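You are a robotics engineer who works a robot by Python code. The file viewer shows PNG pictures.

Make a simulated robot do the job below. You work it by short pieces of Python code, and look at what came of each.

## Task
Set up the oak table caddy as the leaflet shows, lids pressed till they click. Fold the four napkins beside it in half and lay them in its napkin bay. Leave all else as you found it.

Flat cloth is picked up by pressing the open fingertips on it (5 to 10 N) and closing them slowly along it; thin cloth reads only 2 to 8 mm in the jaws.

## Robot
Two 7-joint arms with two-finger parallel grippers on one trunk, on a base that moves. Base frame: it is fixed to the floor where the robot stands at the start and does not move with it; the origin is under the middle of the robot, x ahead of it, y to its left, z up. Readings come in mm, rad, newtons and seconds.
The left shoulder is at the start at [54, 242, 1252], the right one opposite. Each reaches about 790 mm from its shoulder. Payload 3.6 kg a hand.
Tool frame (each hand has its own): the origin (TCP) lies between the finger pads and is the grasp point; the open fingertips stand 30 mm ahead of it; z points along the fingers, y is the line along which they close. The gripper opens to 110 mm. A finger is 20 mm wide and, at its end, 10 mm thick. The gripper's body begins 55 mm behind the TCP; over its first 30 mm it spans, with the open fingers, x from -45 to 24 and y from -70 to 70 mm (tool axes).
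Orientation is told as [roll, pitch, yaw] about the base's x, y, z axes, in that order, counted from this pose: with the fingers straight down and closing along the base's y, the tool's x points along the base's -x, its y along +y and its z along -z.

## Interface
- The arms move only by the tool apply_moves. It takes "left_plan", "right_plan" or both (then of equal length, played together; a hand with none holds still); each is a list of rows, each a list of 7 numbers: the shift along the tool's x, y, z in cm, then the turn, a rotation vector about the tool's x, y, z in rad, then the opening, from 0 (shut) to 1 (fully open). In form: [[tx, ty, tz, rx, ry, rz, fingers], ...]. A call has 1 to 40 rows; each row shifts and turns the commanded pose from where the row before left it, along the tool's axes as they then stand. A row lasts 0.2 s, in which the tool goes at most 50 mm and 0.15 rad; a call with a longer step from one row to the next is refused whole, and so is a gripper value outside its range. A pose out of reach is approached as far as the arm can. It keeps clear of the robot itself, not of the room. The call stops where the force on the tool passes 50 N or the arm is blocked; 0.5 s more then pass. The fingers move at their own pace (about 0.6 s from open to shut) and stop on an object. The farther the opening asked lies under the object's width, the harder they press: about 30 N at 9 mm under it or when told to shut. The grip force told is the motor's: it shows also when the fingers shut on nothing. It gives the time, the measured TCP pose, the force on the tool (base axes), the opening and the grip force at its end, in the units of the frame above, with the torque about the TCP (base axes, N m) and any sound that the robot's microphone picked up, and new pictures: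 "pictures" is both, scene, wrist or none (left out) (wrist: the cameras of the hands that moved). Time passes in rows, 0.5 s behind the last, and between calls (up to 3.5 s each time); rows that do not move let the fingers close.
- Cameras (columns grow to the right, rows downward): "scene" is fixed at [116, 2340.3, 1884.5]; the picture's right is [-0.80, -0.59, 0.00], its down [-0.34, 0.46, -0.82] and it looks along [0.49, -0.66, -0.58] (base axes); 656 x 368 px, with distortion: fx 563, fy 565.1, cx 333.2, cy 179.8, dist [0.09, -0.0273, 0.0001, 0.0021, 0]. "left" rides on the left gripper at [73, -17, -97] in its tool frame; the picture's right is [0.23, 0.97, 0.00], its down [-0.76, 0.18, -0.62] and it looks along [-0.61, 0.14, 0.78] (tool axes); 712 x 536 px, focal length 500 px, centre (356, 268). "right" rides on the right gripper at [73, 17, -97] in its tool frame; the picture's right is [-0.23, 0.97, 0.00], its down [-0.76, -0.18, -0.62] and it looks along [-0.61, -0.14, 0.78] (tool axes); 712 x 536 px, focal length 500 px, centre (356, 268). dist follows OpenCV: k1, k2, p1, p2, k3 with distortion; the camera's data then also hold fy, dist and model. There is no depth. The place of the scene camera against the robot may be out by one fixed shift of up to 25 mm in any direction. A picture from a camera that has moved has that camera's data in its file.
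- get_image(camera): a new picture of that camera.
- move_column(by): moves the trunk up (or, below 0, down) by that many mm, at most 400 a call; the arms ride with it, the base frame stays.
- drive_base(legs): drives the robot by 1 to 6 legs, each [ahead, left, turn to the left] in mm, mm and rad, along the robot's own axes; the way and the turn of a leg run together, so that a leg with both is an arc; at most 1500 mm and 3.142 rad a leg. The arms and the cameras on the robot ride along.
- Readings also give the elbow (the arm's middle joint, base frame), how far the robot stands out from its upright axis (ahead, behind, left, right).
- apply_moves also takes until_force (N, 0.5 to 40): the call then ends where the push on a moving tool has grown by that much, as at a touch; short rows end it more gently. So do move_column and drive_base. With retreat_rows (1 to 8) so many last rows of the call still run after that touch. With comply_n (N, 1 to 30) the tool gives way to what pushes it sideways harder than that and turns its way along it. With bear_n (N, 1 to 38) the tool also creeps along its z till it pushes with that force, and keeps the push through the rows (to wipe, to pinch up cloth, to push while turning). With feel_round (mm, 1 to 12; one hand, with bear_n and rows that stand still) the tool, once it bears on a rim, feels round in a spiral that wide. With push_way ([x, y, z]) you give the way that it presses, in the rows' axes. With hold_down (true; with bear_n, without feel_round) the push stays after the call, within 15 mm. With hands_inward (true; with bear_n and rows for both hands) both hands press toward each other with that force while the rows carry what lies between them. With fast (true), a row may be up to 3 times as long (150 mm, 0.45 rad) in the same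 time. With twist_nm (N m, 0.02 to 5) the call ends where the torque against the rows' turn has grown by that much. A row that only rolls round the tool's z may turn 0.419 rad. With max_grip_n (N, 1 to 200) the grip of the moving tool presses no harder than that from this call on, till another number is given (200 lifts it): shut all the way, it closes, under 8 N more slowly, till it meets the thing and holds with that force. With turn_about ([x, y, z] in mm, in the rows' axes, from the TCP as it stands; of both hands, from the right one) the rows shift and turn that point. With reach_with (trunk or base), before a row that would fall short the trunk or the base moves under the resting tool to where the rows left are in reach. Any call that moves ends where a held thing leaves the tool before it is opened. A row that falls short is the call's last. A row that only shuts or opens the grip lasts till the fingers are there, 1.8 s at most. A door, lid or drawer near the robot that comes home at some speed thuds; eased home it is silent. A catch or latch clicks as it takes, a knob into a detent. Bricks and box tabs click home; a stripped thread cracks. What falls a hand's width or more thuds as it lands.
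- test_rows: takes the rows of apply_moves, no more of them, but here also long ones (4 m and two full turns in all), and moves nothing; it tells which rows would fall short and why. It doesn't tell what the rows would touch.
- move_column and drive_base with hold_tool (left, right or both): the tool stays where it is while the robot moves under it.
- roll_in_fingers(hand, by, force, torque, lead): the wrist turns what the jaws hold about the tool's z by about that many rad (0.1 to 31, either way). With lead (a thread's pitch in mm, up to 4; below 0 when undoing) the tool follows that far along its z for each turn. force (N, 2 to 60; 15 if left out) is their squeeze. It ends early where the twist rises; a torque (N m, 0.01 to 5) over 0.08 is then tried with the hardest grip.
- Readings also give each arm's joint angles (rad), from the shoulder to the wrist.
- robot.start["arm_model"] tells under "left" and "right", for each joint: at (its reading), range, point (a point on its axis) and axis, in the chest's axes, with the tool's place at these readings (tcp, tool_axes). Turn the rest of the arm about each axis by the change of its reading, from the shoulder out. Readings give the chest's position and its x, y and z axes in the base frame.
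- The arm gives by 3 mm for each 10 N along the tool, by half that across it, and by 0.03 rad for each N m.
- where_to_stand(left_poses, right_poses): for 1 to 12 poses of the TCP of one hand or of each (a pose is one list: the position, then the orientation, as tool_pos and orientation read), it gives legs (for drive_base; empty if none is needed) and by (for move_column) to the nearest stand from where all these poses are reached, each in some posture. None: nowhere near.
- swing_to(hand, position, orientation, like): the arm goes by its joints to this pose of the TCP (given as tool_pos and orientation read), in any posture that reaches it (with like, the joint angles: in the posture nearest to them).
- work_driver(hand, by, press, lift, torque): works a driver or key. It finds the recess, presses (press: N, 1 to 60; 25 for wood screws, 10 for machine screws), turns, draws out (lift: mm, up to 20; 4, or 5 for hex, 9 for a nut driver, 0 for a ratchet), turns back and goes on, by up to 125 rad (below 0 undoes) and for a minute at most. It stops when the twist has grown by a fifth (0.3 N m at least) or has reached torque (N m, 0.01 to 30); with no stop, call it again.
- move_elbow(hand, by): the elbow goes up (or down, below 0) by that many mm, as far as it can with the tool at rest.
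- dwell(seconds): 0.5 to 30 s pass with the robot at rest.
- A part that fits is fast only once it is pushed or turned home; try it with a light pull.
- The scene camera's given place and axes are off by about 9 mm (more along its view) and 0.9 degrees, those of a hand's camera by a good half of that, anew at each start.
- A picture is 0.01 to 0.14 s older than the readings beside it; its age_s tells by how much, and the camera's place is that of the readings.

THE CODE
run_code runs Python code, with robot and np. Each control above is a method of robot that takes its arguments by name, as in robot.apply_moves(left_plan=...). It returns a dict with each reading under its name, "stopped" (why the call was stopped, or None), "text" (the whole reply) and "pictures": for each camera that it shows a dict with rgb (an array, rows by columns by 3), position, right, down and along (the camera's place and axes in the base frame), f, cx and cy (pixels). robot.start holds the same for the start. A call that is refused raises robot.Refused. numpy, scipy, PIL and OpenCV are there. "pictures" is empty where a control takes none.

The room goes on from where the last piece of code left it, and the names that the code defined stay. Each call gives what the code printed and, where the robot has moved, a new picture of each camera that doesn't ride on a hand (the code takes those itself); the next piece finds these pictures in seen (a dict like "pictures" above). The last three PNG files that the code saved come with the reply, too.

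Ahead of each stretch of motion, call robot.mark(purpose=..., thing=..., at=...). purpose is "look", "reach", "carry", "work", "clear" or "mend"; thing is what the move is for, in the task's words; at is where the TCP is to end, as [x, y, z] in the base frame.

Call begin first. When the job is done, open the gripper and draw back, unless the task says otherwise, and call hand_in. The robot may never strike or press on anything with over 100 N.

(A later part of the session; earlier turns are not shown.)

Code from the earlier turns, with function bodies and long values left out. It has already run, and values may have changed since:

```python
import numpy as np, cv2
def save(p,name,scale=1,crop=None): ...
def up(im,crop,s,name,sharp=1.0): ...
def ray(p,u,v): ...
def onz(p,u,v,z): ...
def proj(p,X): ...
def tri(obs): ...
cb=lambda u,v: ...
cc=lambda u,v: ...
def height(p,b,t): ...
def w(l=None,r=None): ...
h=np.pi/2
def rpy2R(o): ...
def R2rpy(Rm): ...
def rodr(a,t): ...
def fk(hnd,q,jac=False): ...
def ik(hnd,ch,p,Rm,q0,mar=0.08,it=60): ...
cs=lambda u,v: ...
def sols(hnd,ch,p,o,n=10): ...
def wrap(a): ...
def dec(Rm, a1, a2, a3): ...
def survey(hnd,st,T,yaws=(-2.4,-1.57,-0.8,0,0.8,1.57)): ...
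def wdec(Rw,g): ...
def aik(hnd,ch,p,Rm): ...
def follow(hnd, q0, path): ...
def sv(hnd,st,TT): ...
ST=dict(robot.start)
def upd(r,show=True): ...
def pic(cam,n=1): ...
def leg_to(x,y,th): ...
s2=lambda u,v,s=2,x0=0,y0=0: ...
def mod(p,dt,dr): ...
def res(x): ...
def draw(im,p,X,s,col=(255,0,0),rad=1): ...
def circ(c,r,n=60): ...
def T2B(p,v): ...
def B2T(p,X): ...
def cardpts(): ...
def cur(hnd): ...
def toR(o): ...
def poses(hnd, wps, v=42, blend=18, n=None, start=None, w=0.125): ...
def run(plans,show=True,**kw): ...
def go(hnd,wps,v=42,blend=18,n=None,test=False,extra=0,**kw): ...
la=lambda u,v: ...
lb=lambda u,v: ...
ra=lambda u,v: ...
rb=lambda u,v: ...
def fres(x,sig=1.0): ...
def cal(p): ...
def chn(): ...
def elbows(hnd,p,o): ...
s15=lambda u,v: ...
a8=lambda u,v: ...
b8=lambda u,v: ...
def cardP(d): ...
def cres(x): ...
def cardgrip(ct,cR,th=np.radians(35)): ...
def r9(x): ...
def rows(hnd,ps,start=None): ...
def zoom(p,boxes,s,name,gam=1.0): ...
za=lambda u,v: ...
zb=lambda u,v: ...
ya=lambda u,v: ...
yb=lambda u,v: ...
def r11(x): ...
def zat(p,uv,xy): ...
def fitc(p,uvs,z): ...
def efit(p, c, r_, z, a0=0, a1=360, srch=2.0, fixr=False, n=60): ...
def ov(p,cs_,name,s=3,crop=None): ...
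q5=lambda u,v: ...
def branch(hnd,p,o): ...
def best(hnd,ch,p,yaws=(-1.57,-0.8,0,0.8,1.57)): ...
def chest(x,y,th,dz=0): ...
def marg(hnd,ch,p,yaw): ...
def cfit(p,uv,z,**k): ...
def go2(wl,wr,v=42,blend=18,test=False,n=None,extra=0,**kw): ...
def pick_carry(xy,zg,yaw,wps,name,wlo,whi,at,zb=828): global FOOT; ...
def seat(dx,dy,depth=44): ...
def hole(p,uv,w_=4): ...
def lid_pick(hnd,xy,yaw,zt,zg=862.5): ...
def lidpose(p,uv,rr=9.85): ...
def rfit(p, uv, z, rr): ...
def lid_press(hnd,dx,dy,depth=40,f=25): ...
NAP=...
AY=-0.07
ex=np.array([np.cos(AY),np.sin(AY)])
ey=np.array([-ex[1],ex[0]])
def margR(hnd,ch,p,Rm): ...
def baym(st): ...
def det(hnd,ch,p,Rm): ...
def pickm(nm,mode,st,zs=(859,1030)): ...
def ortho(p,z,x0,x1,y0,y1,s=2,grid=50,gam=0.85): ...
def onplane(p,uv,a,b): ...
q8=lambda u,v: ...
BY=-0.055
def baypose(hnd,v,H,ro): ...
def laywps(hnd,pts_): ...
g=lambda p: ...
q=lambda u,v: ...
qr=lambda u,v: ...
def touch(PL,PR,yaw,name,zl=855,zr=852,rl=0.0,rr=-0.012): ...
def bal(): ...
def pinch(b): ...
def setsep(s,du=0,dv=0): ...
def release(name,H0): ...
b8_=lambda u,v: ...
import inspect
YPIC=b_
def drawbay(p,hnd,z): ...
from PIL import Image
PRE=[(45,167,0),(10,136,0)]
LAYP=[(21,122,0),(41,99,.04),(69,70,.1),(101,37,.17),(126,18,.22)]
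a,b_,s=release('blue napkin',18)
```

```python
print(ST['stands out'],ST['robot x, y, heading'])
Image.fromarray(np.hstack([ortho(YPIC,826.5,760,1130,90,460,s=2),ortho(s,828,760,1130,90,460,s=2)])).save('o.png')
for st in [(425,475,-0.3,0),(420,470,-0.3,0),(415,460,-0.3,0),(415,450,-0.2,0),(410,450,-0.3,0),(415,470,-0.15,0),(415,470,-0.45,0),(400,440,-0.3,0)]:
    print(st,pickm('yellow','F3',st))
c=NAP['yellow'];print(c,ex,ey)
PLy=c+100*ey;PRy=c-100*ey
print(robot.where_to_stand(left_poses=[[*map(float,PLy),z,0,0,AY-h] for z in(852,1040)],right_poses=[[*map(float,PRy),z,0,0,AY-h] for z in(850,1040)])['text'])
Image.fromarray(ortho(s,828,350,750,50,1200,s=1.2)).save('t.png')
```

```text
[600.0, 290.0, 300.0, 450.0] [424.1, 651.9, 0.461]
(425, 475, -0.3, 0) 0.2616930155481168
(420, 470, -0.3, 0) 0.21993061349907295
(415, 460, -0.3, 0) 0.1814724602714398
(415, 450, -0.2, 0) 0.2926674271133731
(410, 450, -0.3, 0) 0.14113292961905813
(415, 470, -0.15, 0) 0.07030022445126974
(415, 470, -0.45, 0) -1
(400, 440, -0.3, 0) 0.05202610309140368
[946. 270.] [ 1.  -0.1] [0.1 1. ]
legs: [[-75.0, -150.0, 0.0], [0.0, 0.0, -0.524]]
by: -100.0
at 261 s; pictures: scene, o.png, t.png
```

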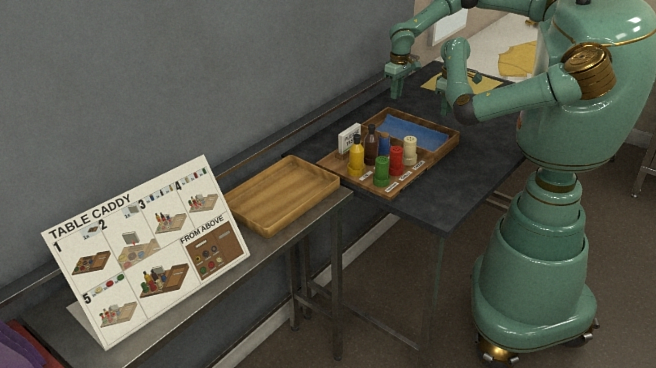

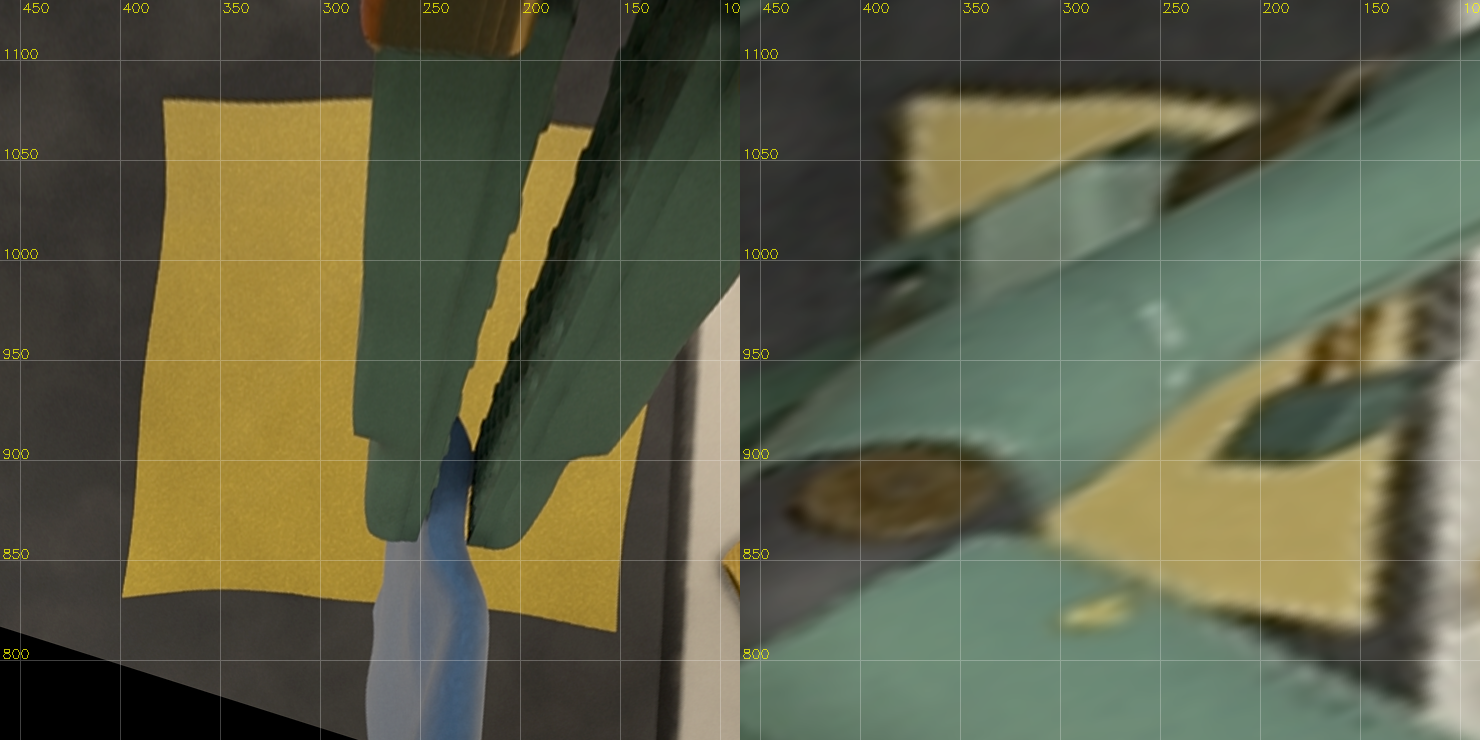

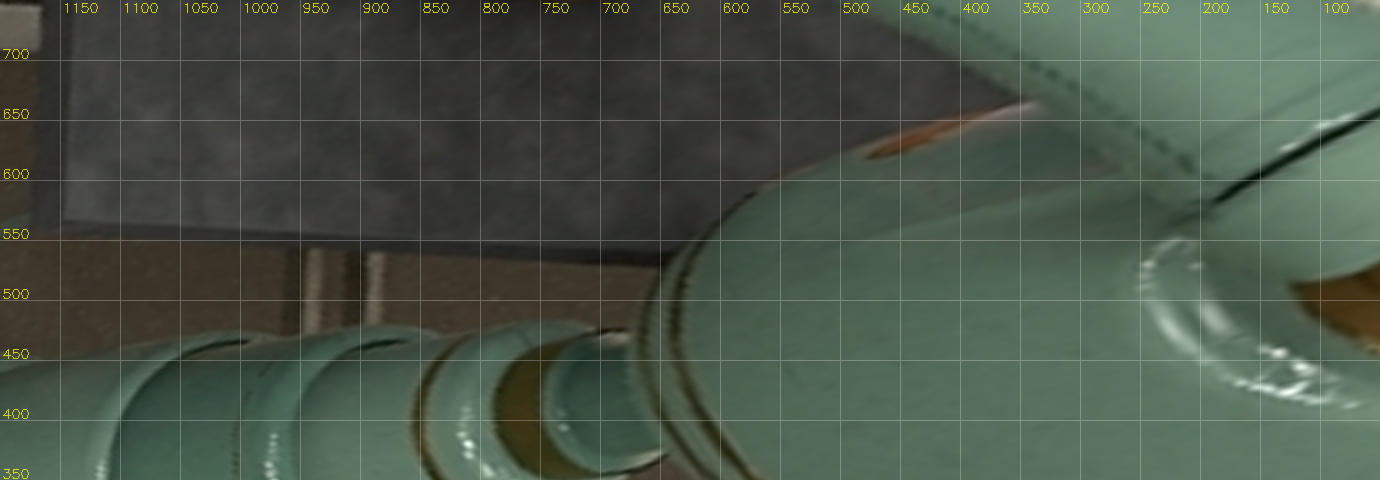

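```python
def legs_to(pts):
    sv=list(ST['robot x, y, heading']);out=[]
    for p_ in pts:
        out.append(leg_to(*p_));ST['robot x, y, heading']=list(p_)
    ST['robot x, y, heading']=sv;return out
for st in [(418,458,-0.2,0),(418,462,-0.2,0),(418,458,-0.25,0),(420,462,-0.22,0)]: print(st,pickm('yellow','F3',st,zs=(850,1035)))
LG=legs_to([(415,556,0.12),(418,459,-0.22)]);print(LG)
robot.mark(purpose='reach',thing='yellow napkin',at=[939,170,850])
r=robot.drive_base(legs=LG);upd(r,True)
print(ST['robot x, y, heading'],cur('left')[0],cur('right')[0])
a=cal(pic('left',2));b_=cal(pic('right',2));save(np.hstack([a['rgb'],b_['rgb']]),'l.png',1.2)
```

```text
(418, 458, -0.2, 0) 0.23953985987966803
(418, 462, -0.2, 0) 0.21763757230117675
(418, 458, -0.25, 0) 0.29395845946471466
(420, 462, -0.22, 0) 0.27765091208764714
[[-36.363406158309864, -89.70935406614711, -0.341], [7.882141023747395, -97.19632401529773, -0.33999999999999997]]
t=264.1 stopped=None
   left_tool_pos: [761.4, 288.9, 973.3]
   left_orientation: [0.047, 0.002, -0.742]
   left_contact_force: [0.2, 0.2, -0.1]
   left_torque: [-0.01, 0.03, 0.01]
   left_width: 20.1
   left_grasp_force: 0.0
   left_joint angles: [1.138, -0.093, -1.309, 1.536, 1.881, -2.374, 1.859]
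   right_tool_pos: [908.9, 146.7, 970.2]
   right_orientation: [0.051, -0.005, -0.747]
   right_contact_force: [-0.1, 0.5, -0.4]
   right_torque: [-0.07, -0.02, 0.0]
   right_width: 20.1
   right_grasp_force: 0.1
   right_joint angles: [1.696, 0.525, -1.941, 1.353, -1.852, 1.398, -2.224]
   robot x, y, heading: [416.1, 461.7, -0.23]
   chest position: [447.2, 451.9, 1255.9]
[416.1, 461.7, -0.23] [761.4 288.9 973.3] [908.9 146.7 970.2]
at 264 s; pictures: scene, l.png
```

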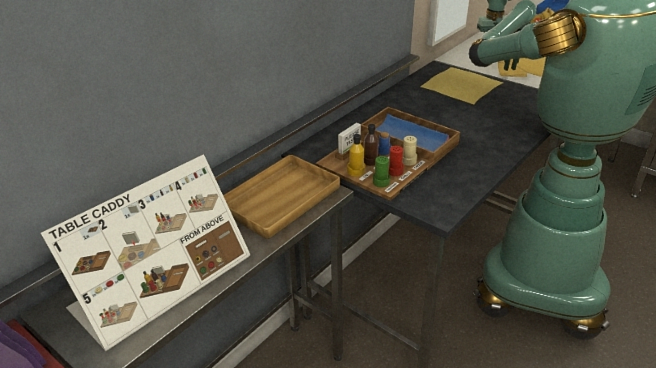

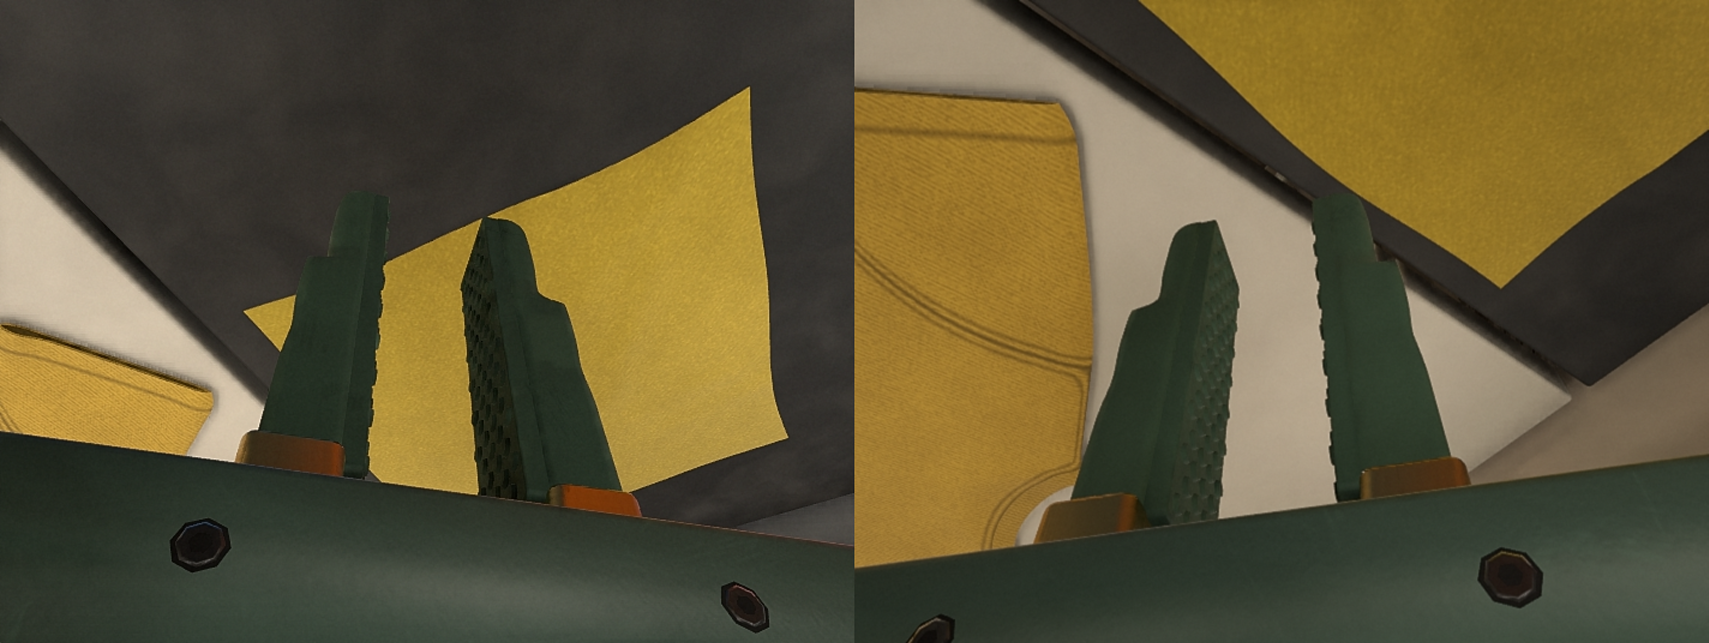

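```python
Image.fromarray(np.hstack([ortho(a,829,760,1130,90,460,s=2),ortho(b_,826.5,760,1130,90,460,s=2)])).save('o.png')
YY=AY-h
# hover then down
def pairwps(c0,y0,c1,y1,z0,z1,sep0,sep1,n,op=None):
    wl=[];wr=[]
    for t in np.linspace(0,1,n+1)[1:]:
        c=c0+(c1-c0)*t;yw=y0+(y1-y0)*t;s_=sep0+(sep1-sep0)*t;z=z0+(z1-z0)*t;d=np.array([np.cos(yw),np.sin(yw)])
        L=[*(c-d*s_/2),z+1.3];R=[*(c+d*s_/2),z-1.3]
        wl.append((L,yw) if op is None else (L,yw,op));wr.append((R,yw) if op is None else (R,yw,op))
    return wl,wr
c0=(cur('left')[0]+cur('right')[0])[:2]/2
wl,wr=pairwps(c0,-0.755,np.array([950.,292]),YY,971.5,955,205,203,3,44)
print(wl,wr)
go2(wl+[([958,368,852],YY,44)],wr+[([944,166,850],YY,44)],test=True)
```

```text
[([np.float64(822.6216836863027), np.float64(331.16856356333386), np.float64(967.3)], np.float64(-1.0502654422649655), 44), ([np.float64(888.9706533902183), np.float64(366.5271656469025), np.float64(961.8)], np.float64(-1.3455308845299312), 44), ([np.float64(957.0991990047596), np.float64(393.25142652570787), np.float64(956.3)], np.float64(-1.6407963267948966), 44)] [([np.float64(924.2449829803638), np.float64(153.8981031033328), np.float64(964.7)], np.float64(-1.0502654422649655), 44), ([np.float64(934.4626799431151), np.float64(168.00616768643076), np.float64(959.2)], np.float64(-1.3455308845299312), 44), ([np.float64(942.9008009952404), np.float64(190.74857347429213), np.float64(953.7)], np.float64(-1.6407963267948966), 44)]
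every row is in reach
at 264 s; pictures: scene, o.png
```

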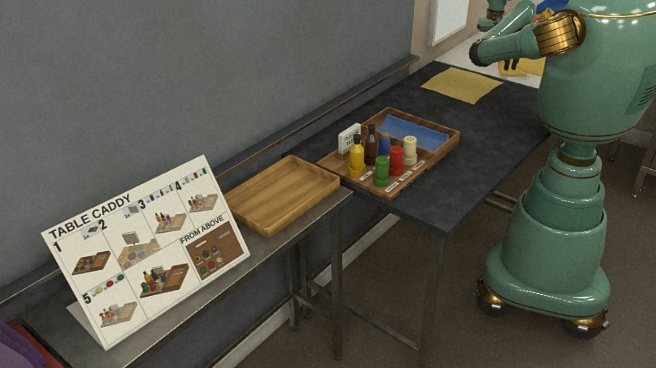

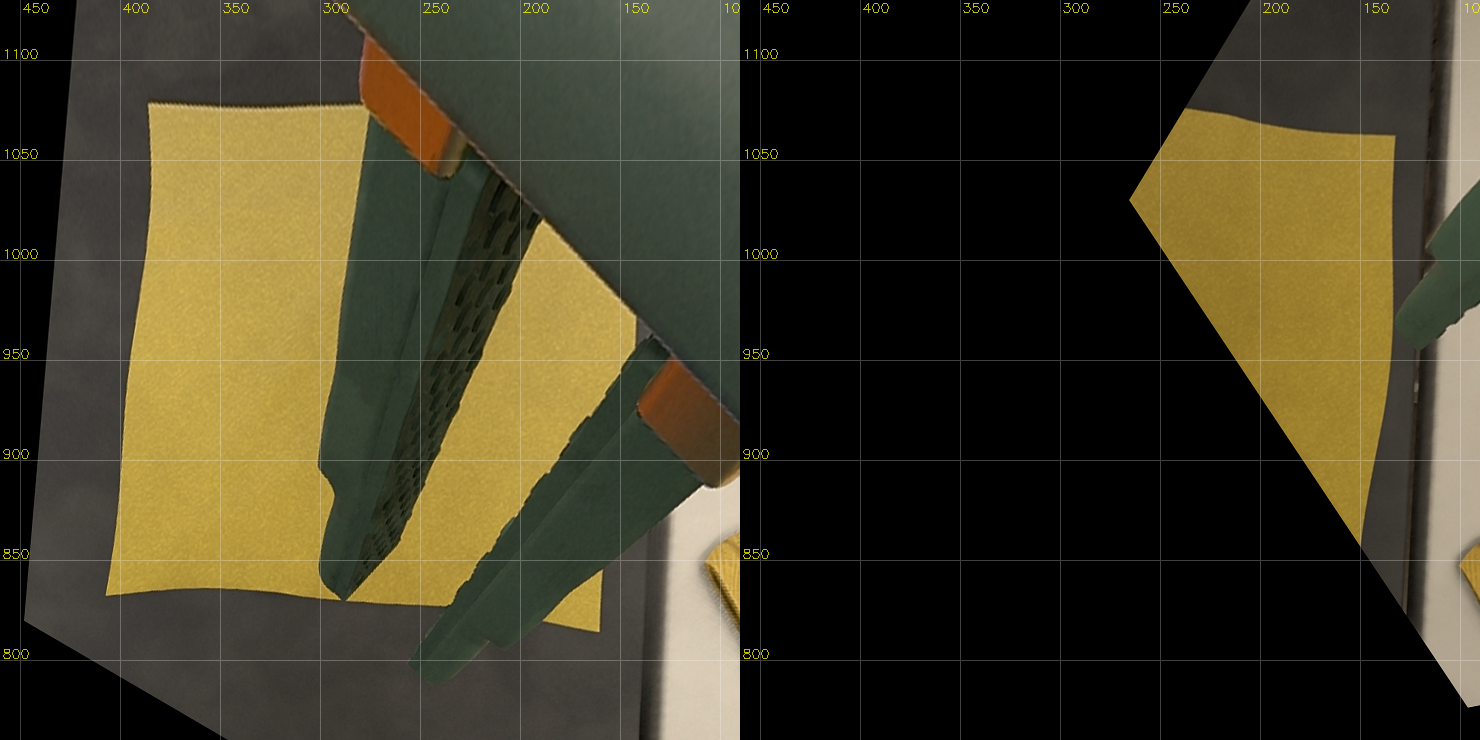

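```python
wl,wr=pairwps(c0,-0.755,np.array([951.,284]),YY,971.5,953,205,209,3,44)
r=go2(wl,wr,v=36,blend=15,extra=1)
a=cal(pic('left',2));b_=cal(pic('right',2));save(np.hstack([a['rgb'],b_['rgb']]),'l.png',1.2)
Image.fromarray(np.hstack([ortho(a,829,760,1130,90,460,s=2),ortho(b_,826.5,760,1130,90,460,s=2)])).save('o.png')
```

```text
t=266.6 rows=11 stopped=None
   left [958.2, 388.4, 954.1] [0.0, 0.004, -1.642] F [-0.1, -0.1, -0.1] T [0.03, -0.02, 0.01] w 44.6 g 0.1 q [1.1, 0.1, -0.9, 1.1, 1.6, -2.3, 0.2] el [785.0, 615.0, 1098.0]
   right [944.0, 179.3, 951.6] [-0.002, 0.002, -1.642] F [-0.2, 0.6, -0.3] T [-0.08, -0.02, 0.0] w 44.6 g 0.1 q [1.6, 0.3, -1.9, 1.1, -1.9, 1.5, -1.4] el [689.0, 72.0, 1230.0]
   > left joints allow a turn about the tool's z of: [3.142, -2.793]
   > right joints allow a turn about the tool's z of: [4.712, -1.571]
at 267 s; pictures: scene, l.png, o.png
```

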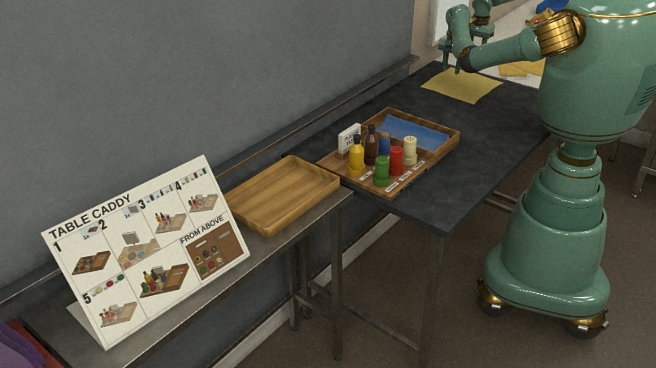

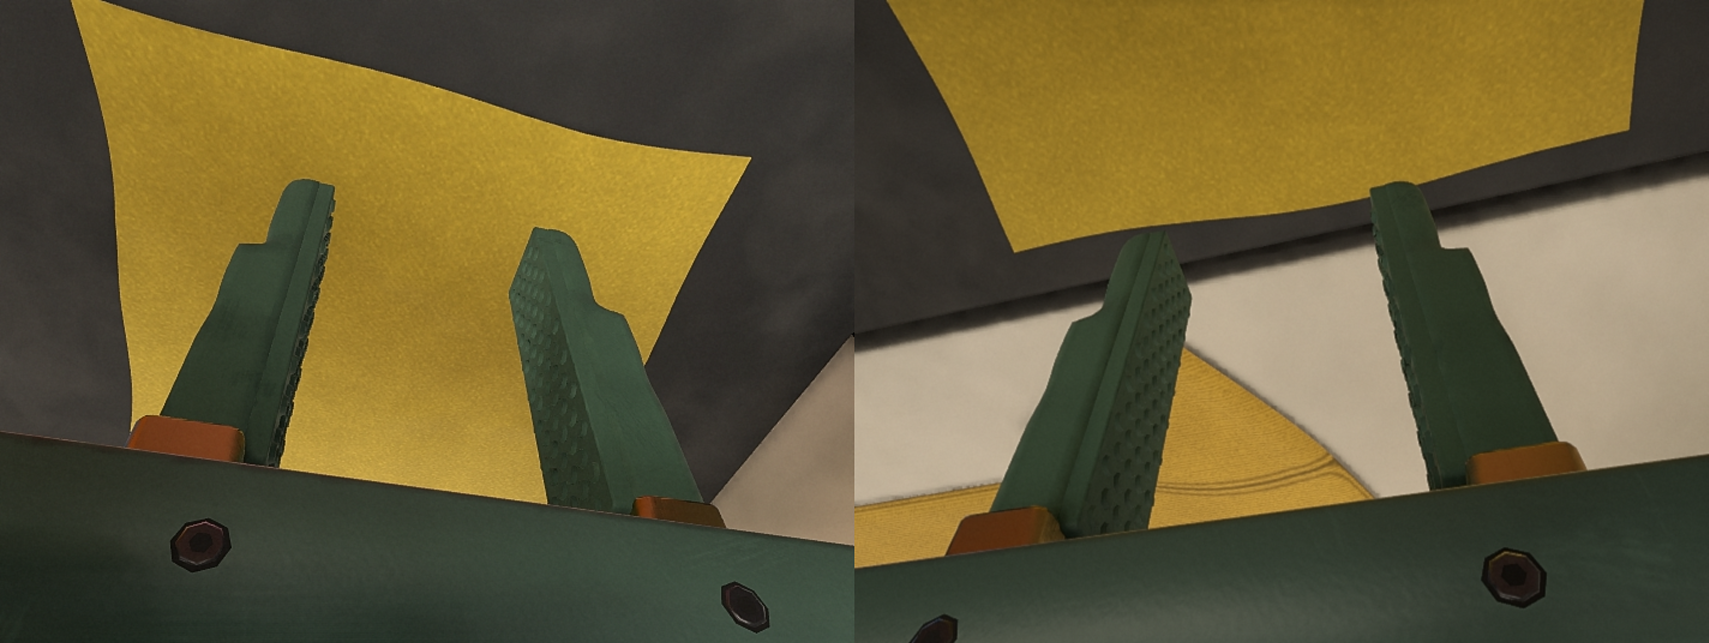

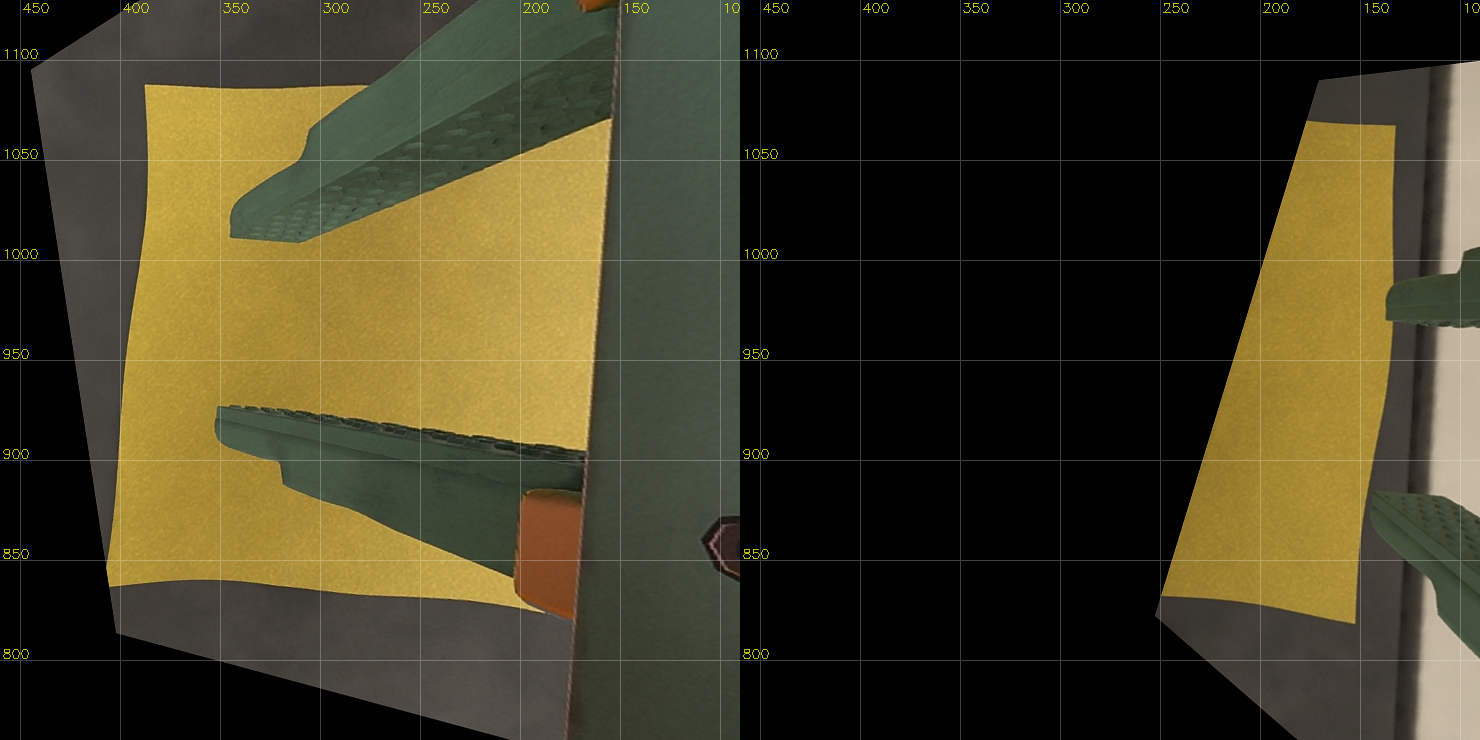

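```python
b=touch([965.5,370],[947.5,161],-1.65,'yellow napkin')
print(cur('left')[0],cur('right')[0])
```

```text
t=268.4 rows=6 stopped=None
   left [965.7, 369.8, 855.6] [0.002, 0.0, -1.647] F [-0.2, -0.1, -0.1] T [0.02, -0.03, -0.01] w 44.6 g 0.1 q [1.1, -0.1, -0.9, 0.7, 1.2, -1.8, -0.2] el [767.0, 576.0, 1091.0]
   right [947.7, 161.0, 852.3] [-0.013, -0.004, -1.648] F [-0.3, 0.3, -0.4] T [-0.04, -0.04, -0.01] w 44.6 g 0.0 q [1.4, 0.2, -1.9, 0.7, -1.8, 1.3, -1.6] el [692.0, 108.0, 1164.0]
   > left joints allow a turn about the tool's z of: [2.793, -3.316]
   > right joints allow a turn about the tool's z of: [4.712, -1.396]
t=270.0 rows=7 stopped=None
   left [965.8, 369.3, 853.7] [0.002, 0.0, -1.649] F [-0.5, 0.3, 6.7] T [0.04, 0.07, 0.01] w 42.9 g 0.1 q [1.1, -0.1, -0.9, 0.7, 1.2, -1.8, -0.2] el [766.0, 573.0, 1092.0]
   right [947.0, 160.6, 849.0] [-0.007, -0.007, -1.651] F [-3.2, 0.2, 7.3] T [-0.1, -0.07, -0.04] w 44.2 g 0.1 q [1.4, 0.2, -1.9, 0.7, -1.8, 1.3, -1.6] el [692.0, 111.0, 1160.0]
   > left joints allow a turn about the tool's z of: [2.793, -3.316]
   > right joints allow a turn about the tool's z of: [4.712, -1.396]
push, offset along tool y {'left': (6.7, -9.2), 'right': (7.3, 20.5)}
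[965.8 369.3 853.7] [947.  160.6 849. ]
at 270 s; pictures: scene
```

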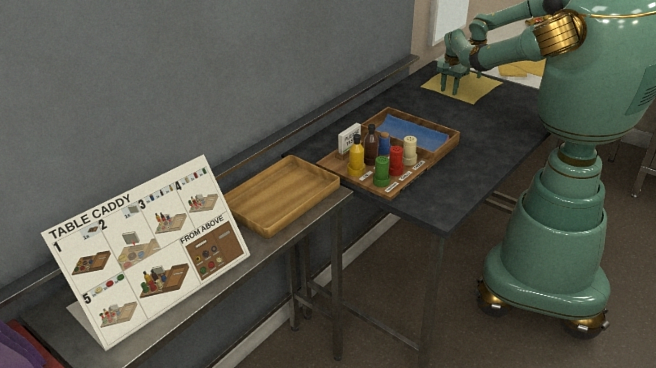

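```python
r=pinch(b)
a=cal(pic('left',2));b_=cal(pic('right',2));save(np.hstack([a['rgb'],b_['rgb']]),'l.png',1.2)
pl_=cur('left')[0].copy();pr_=cur('right')[0].copy();print(pl_,pr_,np.linalg.norm((pl_-pr_)[:2]))
```

```text
t=275.2 rows=13 stopped=None
   left [965.3, 369.3, 853.7] [0.004, -0.004, -1.655] F [-2.0, 1.3, 7.1] T [0.07, 0.09, 0.0] w 2.0 g 30.5 q [1.1, -0.1, -0.9, 0.7, 1.2, -1.8, -0.2] el [766.0, 574.0, 1091.0]
   right [947.8, 161.0, 848.9] [0.001, -0.007, -1.648] F [1.6, -0.2, 7.6] T [-0.1, -0.01, 0.02] w 1.7 g 30.0 q [1.4, 0.2, -1.9, 0.7, -1.9, 1.3, -1.5] el [691.0, 109.0, 1161.0]
   > left joints allow a turn about the tool's z of: [2.793, -3.316]
   > right joints allow a turn about the tool's z of: [4.712, -1.396]
[965.3 369.3 853.7] [947.8 161.  848.9] 209.0338250140393
at 275 s; pictures: scene, l.png
```

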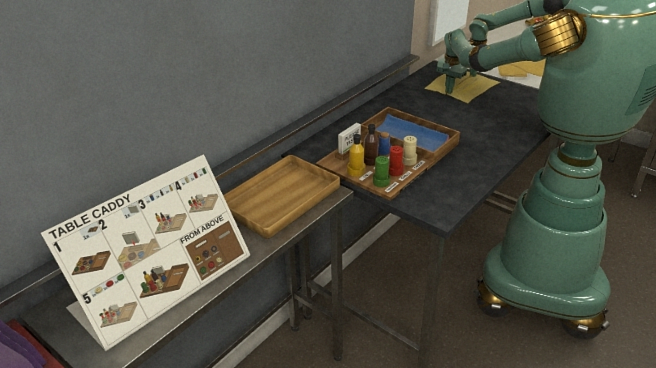

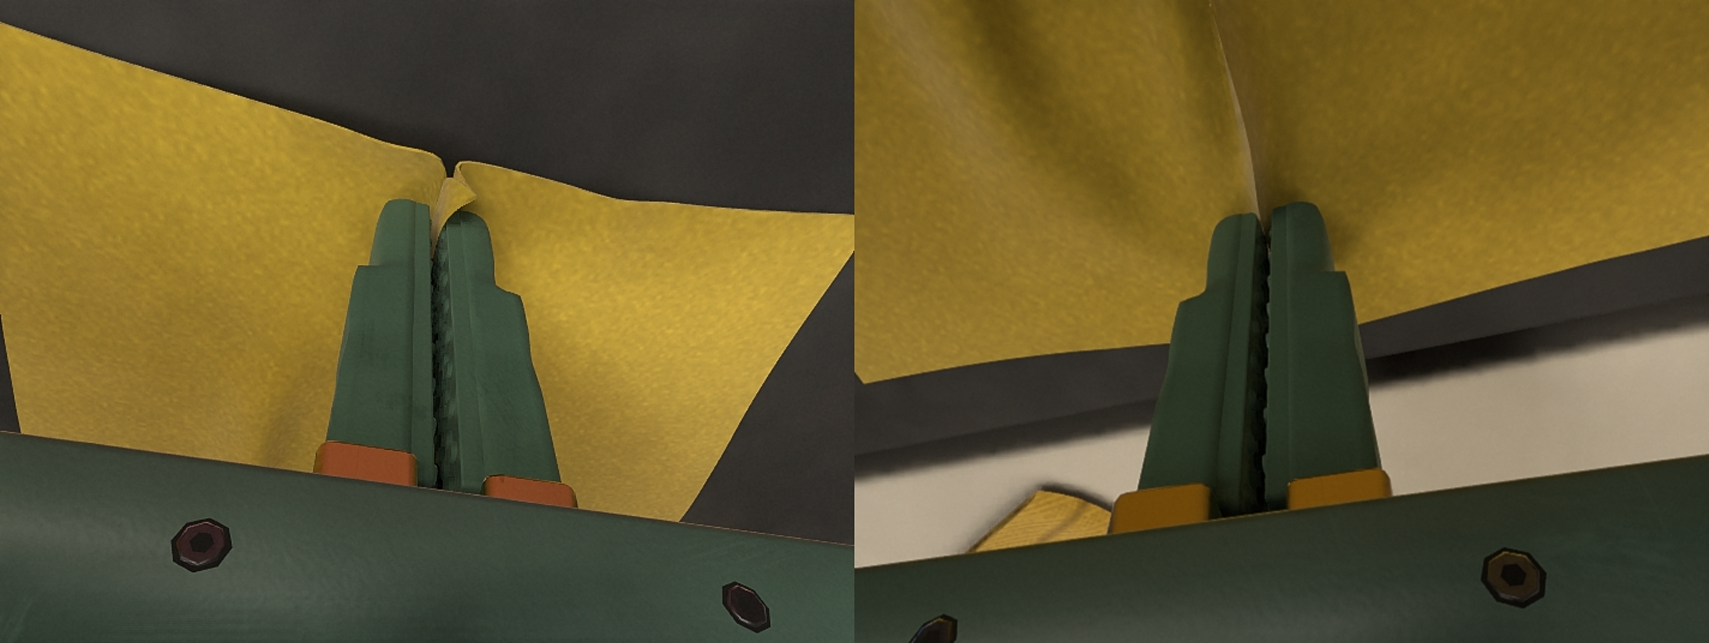

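```python
setsep(204,du=2)
bx,by,bt=ST['robot x, y, heading'];T_=(423,653,0.452)
def back(P): 
    d=rodr([0,0,1],bt-T_[2])[:2,:2]@(np.array(P[:2])-T_[:2]);return np.array([bx+d[0],by+d[1],P[2]])
eL=back(baypose('left',110,170,0)[0]);eR=back(baypose('right',110,170,0)[0]);eyaw=BY+bt-T_[2]
print(eL,eR,eyaw)
def pairpath(L0,R0,yw0,L1,R1,yw1,zfrac,afrac):
    c0=(L0+R0)/2;c1=(L1+R1)/2;d0=R0-L0;d1=R1-L1
    a0=np.arctan2(d0[1],d0[0]);a1=np.arctan2(d1[1],d1[0]);s0=np.hypot(*d0[:2]);s1=np.hypot(*d1[:2])
    pl,pr=[],[]
    for fz,fa in zip(zfrac,afrac):
        c=c0+(c1-c0)*np.array([fa,fa,fz]);an=a0+(a1-a0)*fa;s_=s0+(s1-s0)*min(1,0.3*fz+0.7*fa*1.5 if fz>0 else 0);dz=d0[2]+(d1[2]-d0[2])*fa
        d=np.array([np.cos(an)*s_,np.sin(an)*s_,dz]);Rm=rpy2R([0,0,yw0+(yw1-yw0)*fa])
        pl.append((c-d/2,Rm,0));pr.append((c+d/2,Rm,0))
    return pl,pr
N=23;t=np.arange(1,N+1)
sm=lambda x:(lambda u:u*u*(3-2*u))(np.clip(x,0,1))
zf=sm(t/12.);af=sm((t-8)/15.)
PL_,PR_=pairpath(pl_,pr_,-1.652,eL,eR,eyaw,zf,af)
for i in range(0,N,2): print(PL_[i][0],PR_[i][0],round(np.linalg.norm((PL_[i][0]-PR_[i][0])[:2]),1))
RL=rows('left',PL_);RR_=rows('right',PR_)
tr=robot.test_rows(left_plan=RL,right_plan=RR_)['text'];print(tr)
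if tr.startswith('every row'):
    robot.mark(purpose='carry',thing='yellow napkin',at=[1003,735,892])
    r=run({'left':RL,'right':RR_})
    a=cal(pic('left',2));b_=cal(pic('right',2));save(np.hstack([a['rgb'],b_['rgb']]),'l.png',1.2)
    s=cal(pic('scene',6));up(s['rgb'],(420,0,580,130),7,'b.png',0.5)
```

```text
[ 781.4  310.7 1038. ] [ 929.3  170.3 1035. ] -0.7370000000000001
[965.3 369.3 857.3] [947.8 161.  852.5] 209.0
[965.3 369.2 882.6] [947.8 161.1 877.8] 208.8
[965.3 369.  923.4] [947.8 161.3 918.6] 208.5
[965.3 368.8 969.2] [947.8 161.5 964.4] 208.1
[ 962.8  368.4 1010. ] [ 947.7  161.3 1005.2] 207.7
[ 945.1  366.1 1035.2] [ 947.   159.1 1030.5] 207.0
[ 915.1  360.7 1038.7] [ 945.5  156.8 1034.3] 206.2
[ 878.8  351.5 1038.5] [ 943.2  156.7 1034.5] 205.1
[ 842.4  338.9 1038.3] [ 939.6  159.4 1034.7] 204.1
[ 811.   325.8 1038.2] [ 935.2  163.9 1034.8] 204.0
[ 789.4  315.1 1038. ] [ 931.1  168.3 1035. ] 204.0
[ 781.4  310.7 1038. ] [ 929.3  170.3 1035. ] 204.0
every row is in reach
t=280.1 rows=23 stopped=None
   left [783.0, 309.3, 1034.7] [-0.002, 0.006, -0.735] F [-0.1, -0.2, 0.0] T [0.02, -0.03, -0.02] w 2.0 g 30.2 q [1.4, 0.0, -1.3, 1.6, 2.1, -2.3, 1.8] el [809.0, 592.0, 1168.0]
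   right [930.4, 169.1, 1030.1] [0.0, 0.008, -0.739] F [0.0, 0.4, -0.4] T [-0.04, 0.02, -0.03] w 1.7 g 30.1 q [1.8, 0.4, -1.9, 1.2, -1.8, 1.6, -2.3] el [676.0, 49.0, 1286.0]
   > left joints allow a turn about the tool's z of: [5.061, -2.094]
   > right joints allow a turn about the tool's z of: [5.76, -0.698]
at 281 s; pictures: scene, l.png, b.png
```

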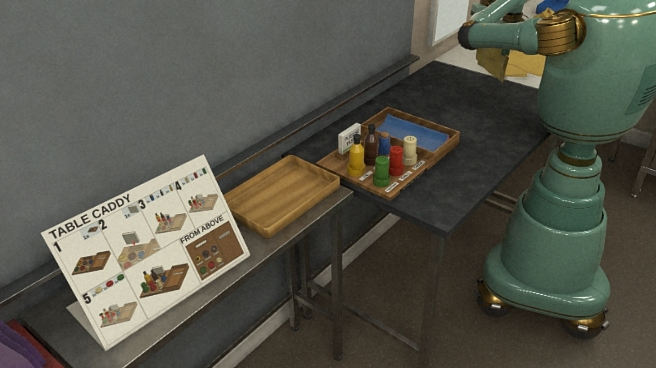

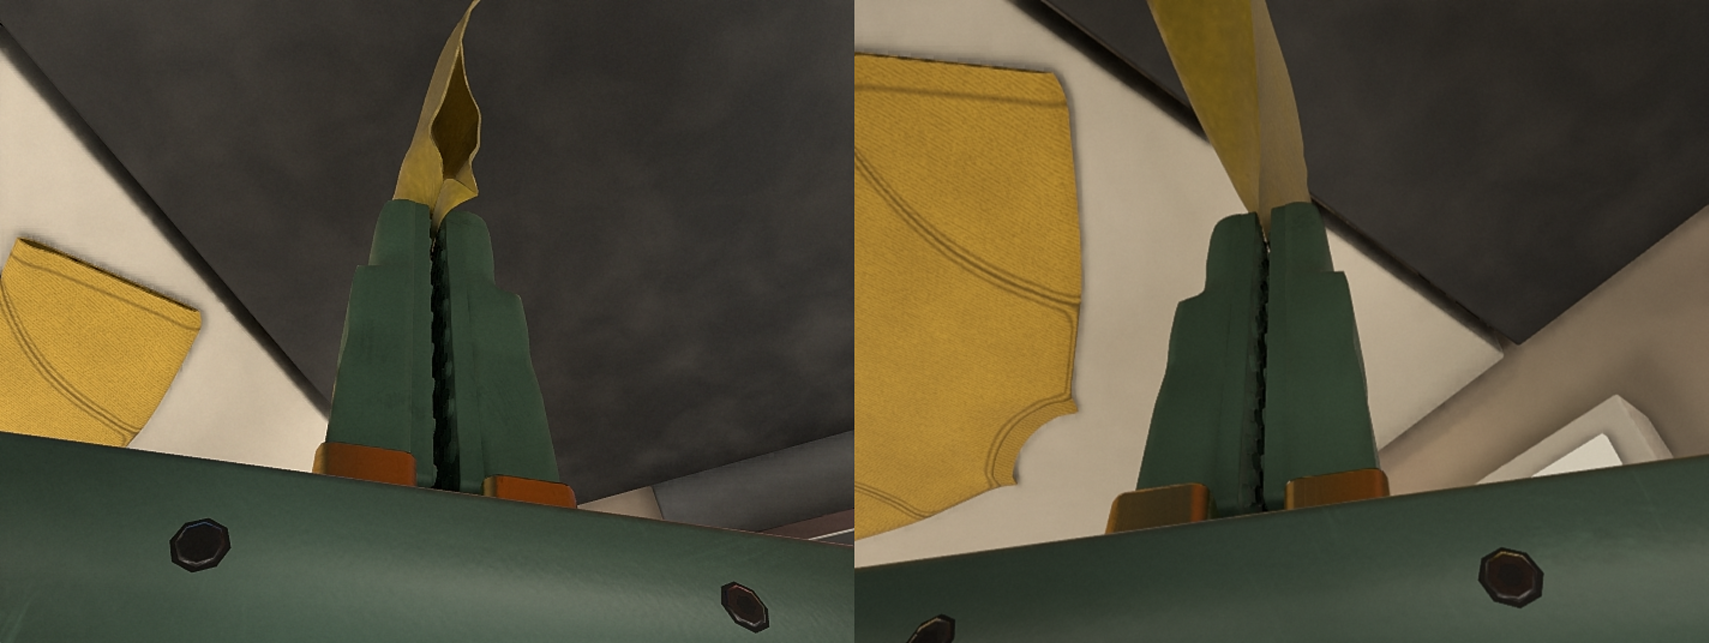

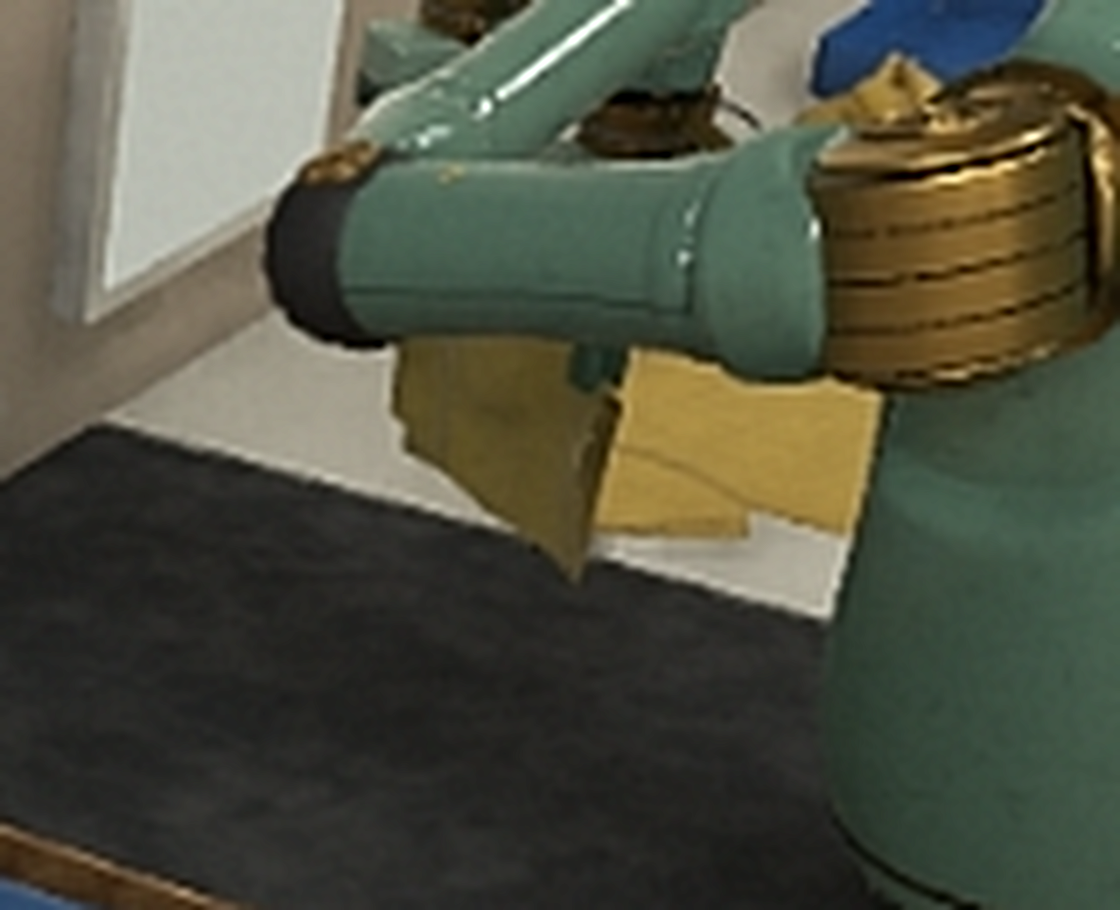

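```python
L,R=cur('left')[0],cur('right')[0];d=(R-L);d[2]=0;d/=np.linalg.norm(d);nrm=np.array([-d[1],d[0],0])
def onplane(p,u,v,P0,nrm):
    A=np.array(onz(p,u,v,900.));C=np.array(p['position']);A=np.r_[A[:2],900.];t=((P0-C)@nrm)/((A-C)@nrm);return C+(A-C)*t
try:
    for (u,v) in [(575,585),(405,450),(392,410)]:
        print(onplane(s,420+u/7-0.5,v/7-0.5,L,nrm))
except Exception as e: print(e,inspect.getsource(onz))
```

```text
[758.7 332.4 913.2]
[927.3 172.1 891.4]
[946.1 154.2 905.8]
at 281 s; pictures: none, as the robot has not moved
```

```python
LG=legs_to([(415,557,0.11),(423,653,0.452)]);print(LG)
r=robot.drive_base(legs=LG);upd(r,True)
print(ST['robot x, y, heading'],cur('left')[0],cur('right')[0],np.linalg.norm((cur('left')[0]-cur('right')[0])[:2]))
a=cal(pic('left',2));b_=cal(pic('right',2));save(np.hstack([a['rgb'],b_['rgb']]),'l.png',1.2)
s=cal(pic('scene',6));up(s['rgb'],(350,40,520,180),7,'b.png',0.5)
Image.fromarray(np.hstack([drawbay(a,'left',881),drawbay(b_,'right',878)])).save('o.png')
```

```text
[[-6.839489983514756, 95.42168174238329, 0.34], [34.47639434535559, 90.45640851033554, 0.342]]
t=283.4 stopped=None
   left_tool_pos: [800.6, 770.4, 1035.0]
   left_orientation: [-0.003, 0.003, -0.044]
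   left_contact_force: [0.2, 0.2, -0.2]
   left_torque: [-0.02, 0.02, -0.02]
   left_width: 2.0
   left_grasp_force: 30.1
   left_joint angles: [1.361, 0.021, -1.339, 1.616, 2.091, -2.26, 1.84]
   right_tool_pos: [1002.7, 756.1, 1029.9]
   right_orientation: [-0.002, 0.009, -0.047]
   right_contact_force: [-0.2, 0.1, -0.7]
   right_torque: [0.0, -0.01, -0.03]
   right_width: 1.7
   right_grasp_force: 30.3
   right_joint angles: [1.805, 0.407, -1.944, 1.234, -1.792, 1.574, -2.33]
   robot x, y, heading: [419.9, 652.9, 0.462]
   chest position: [450.8, 665.9, 1256.5]
[419.9, 652.9, 0.462] [ 800.6  770.4 1035. ] [1002.7  756.1 1029.9] 202.60528127371214
at 284 s; pictures: scene, l.png, b.png, o.png
```

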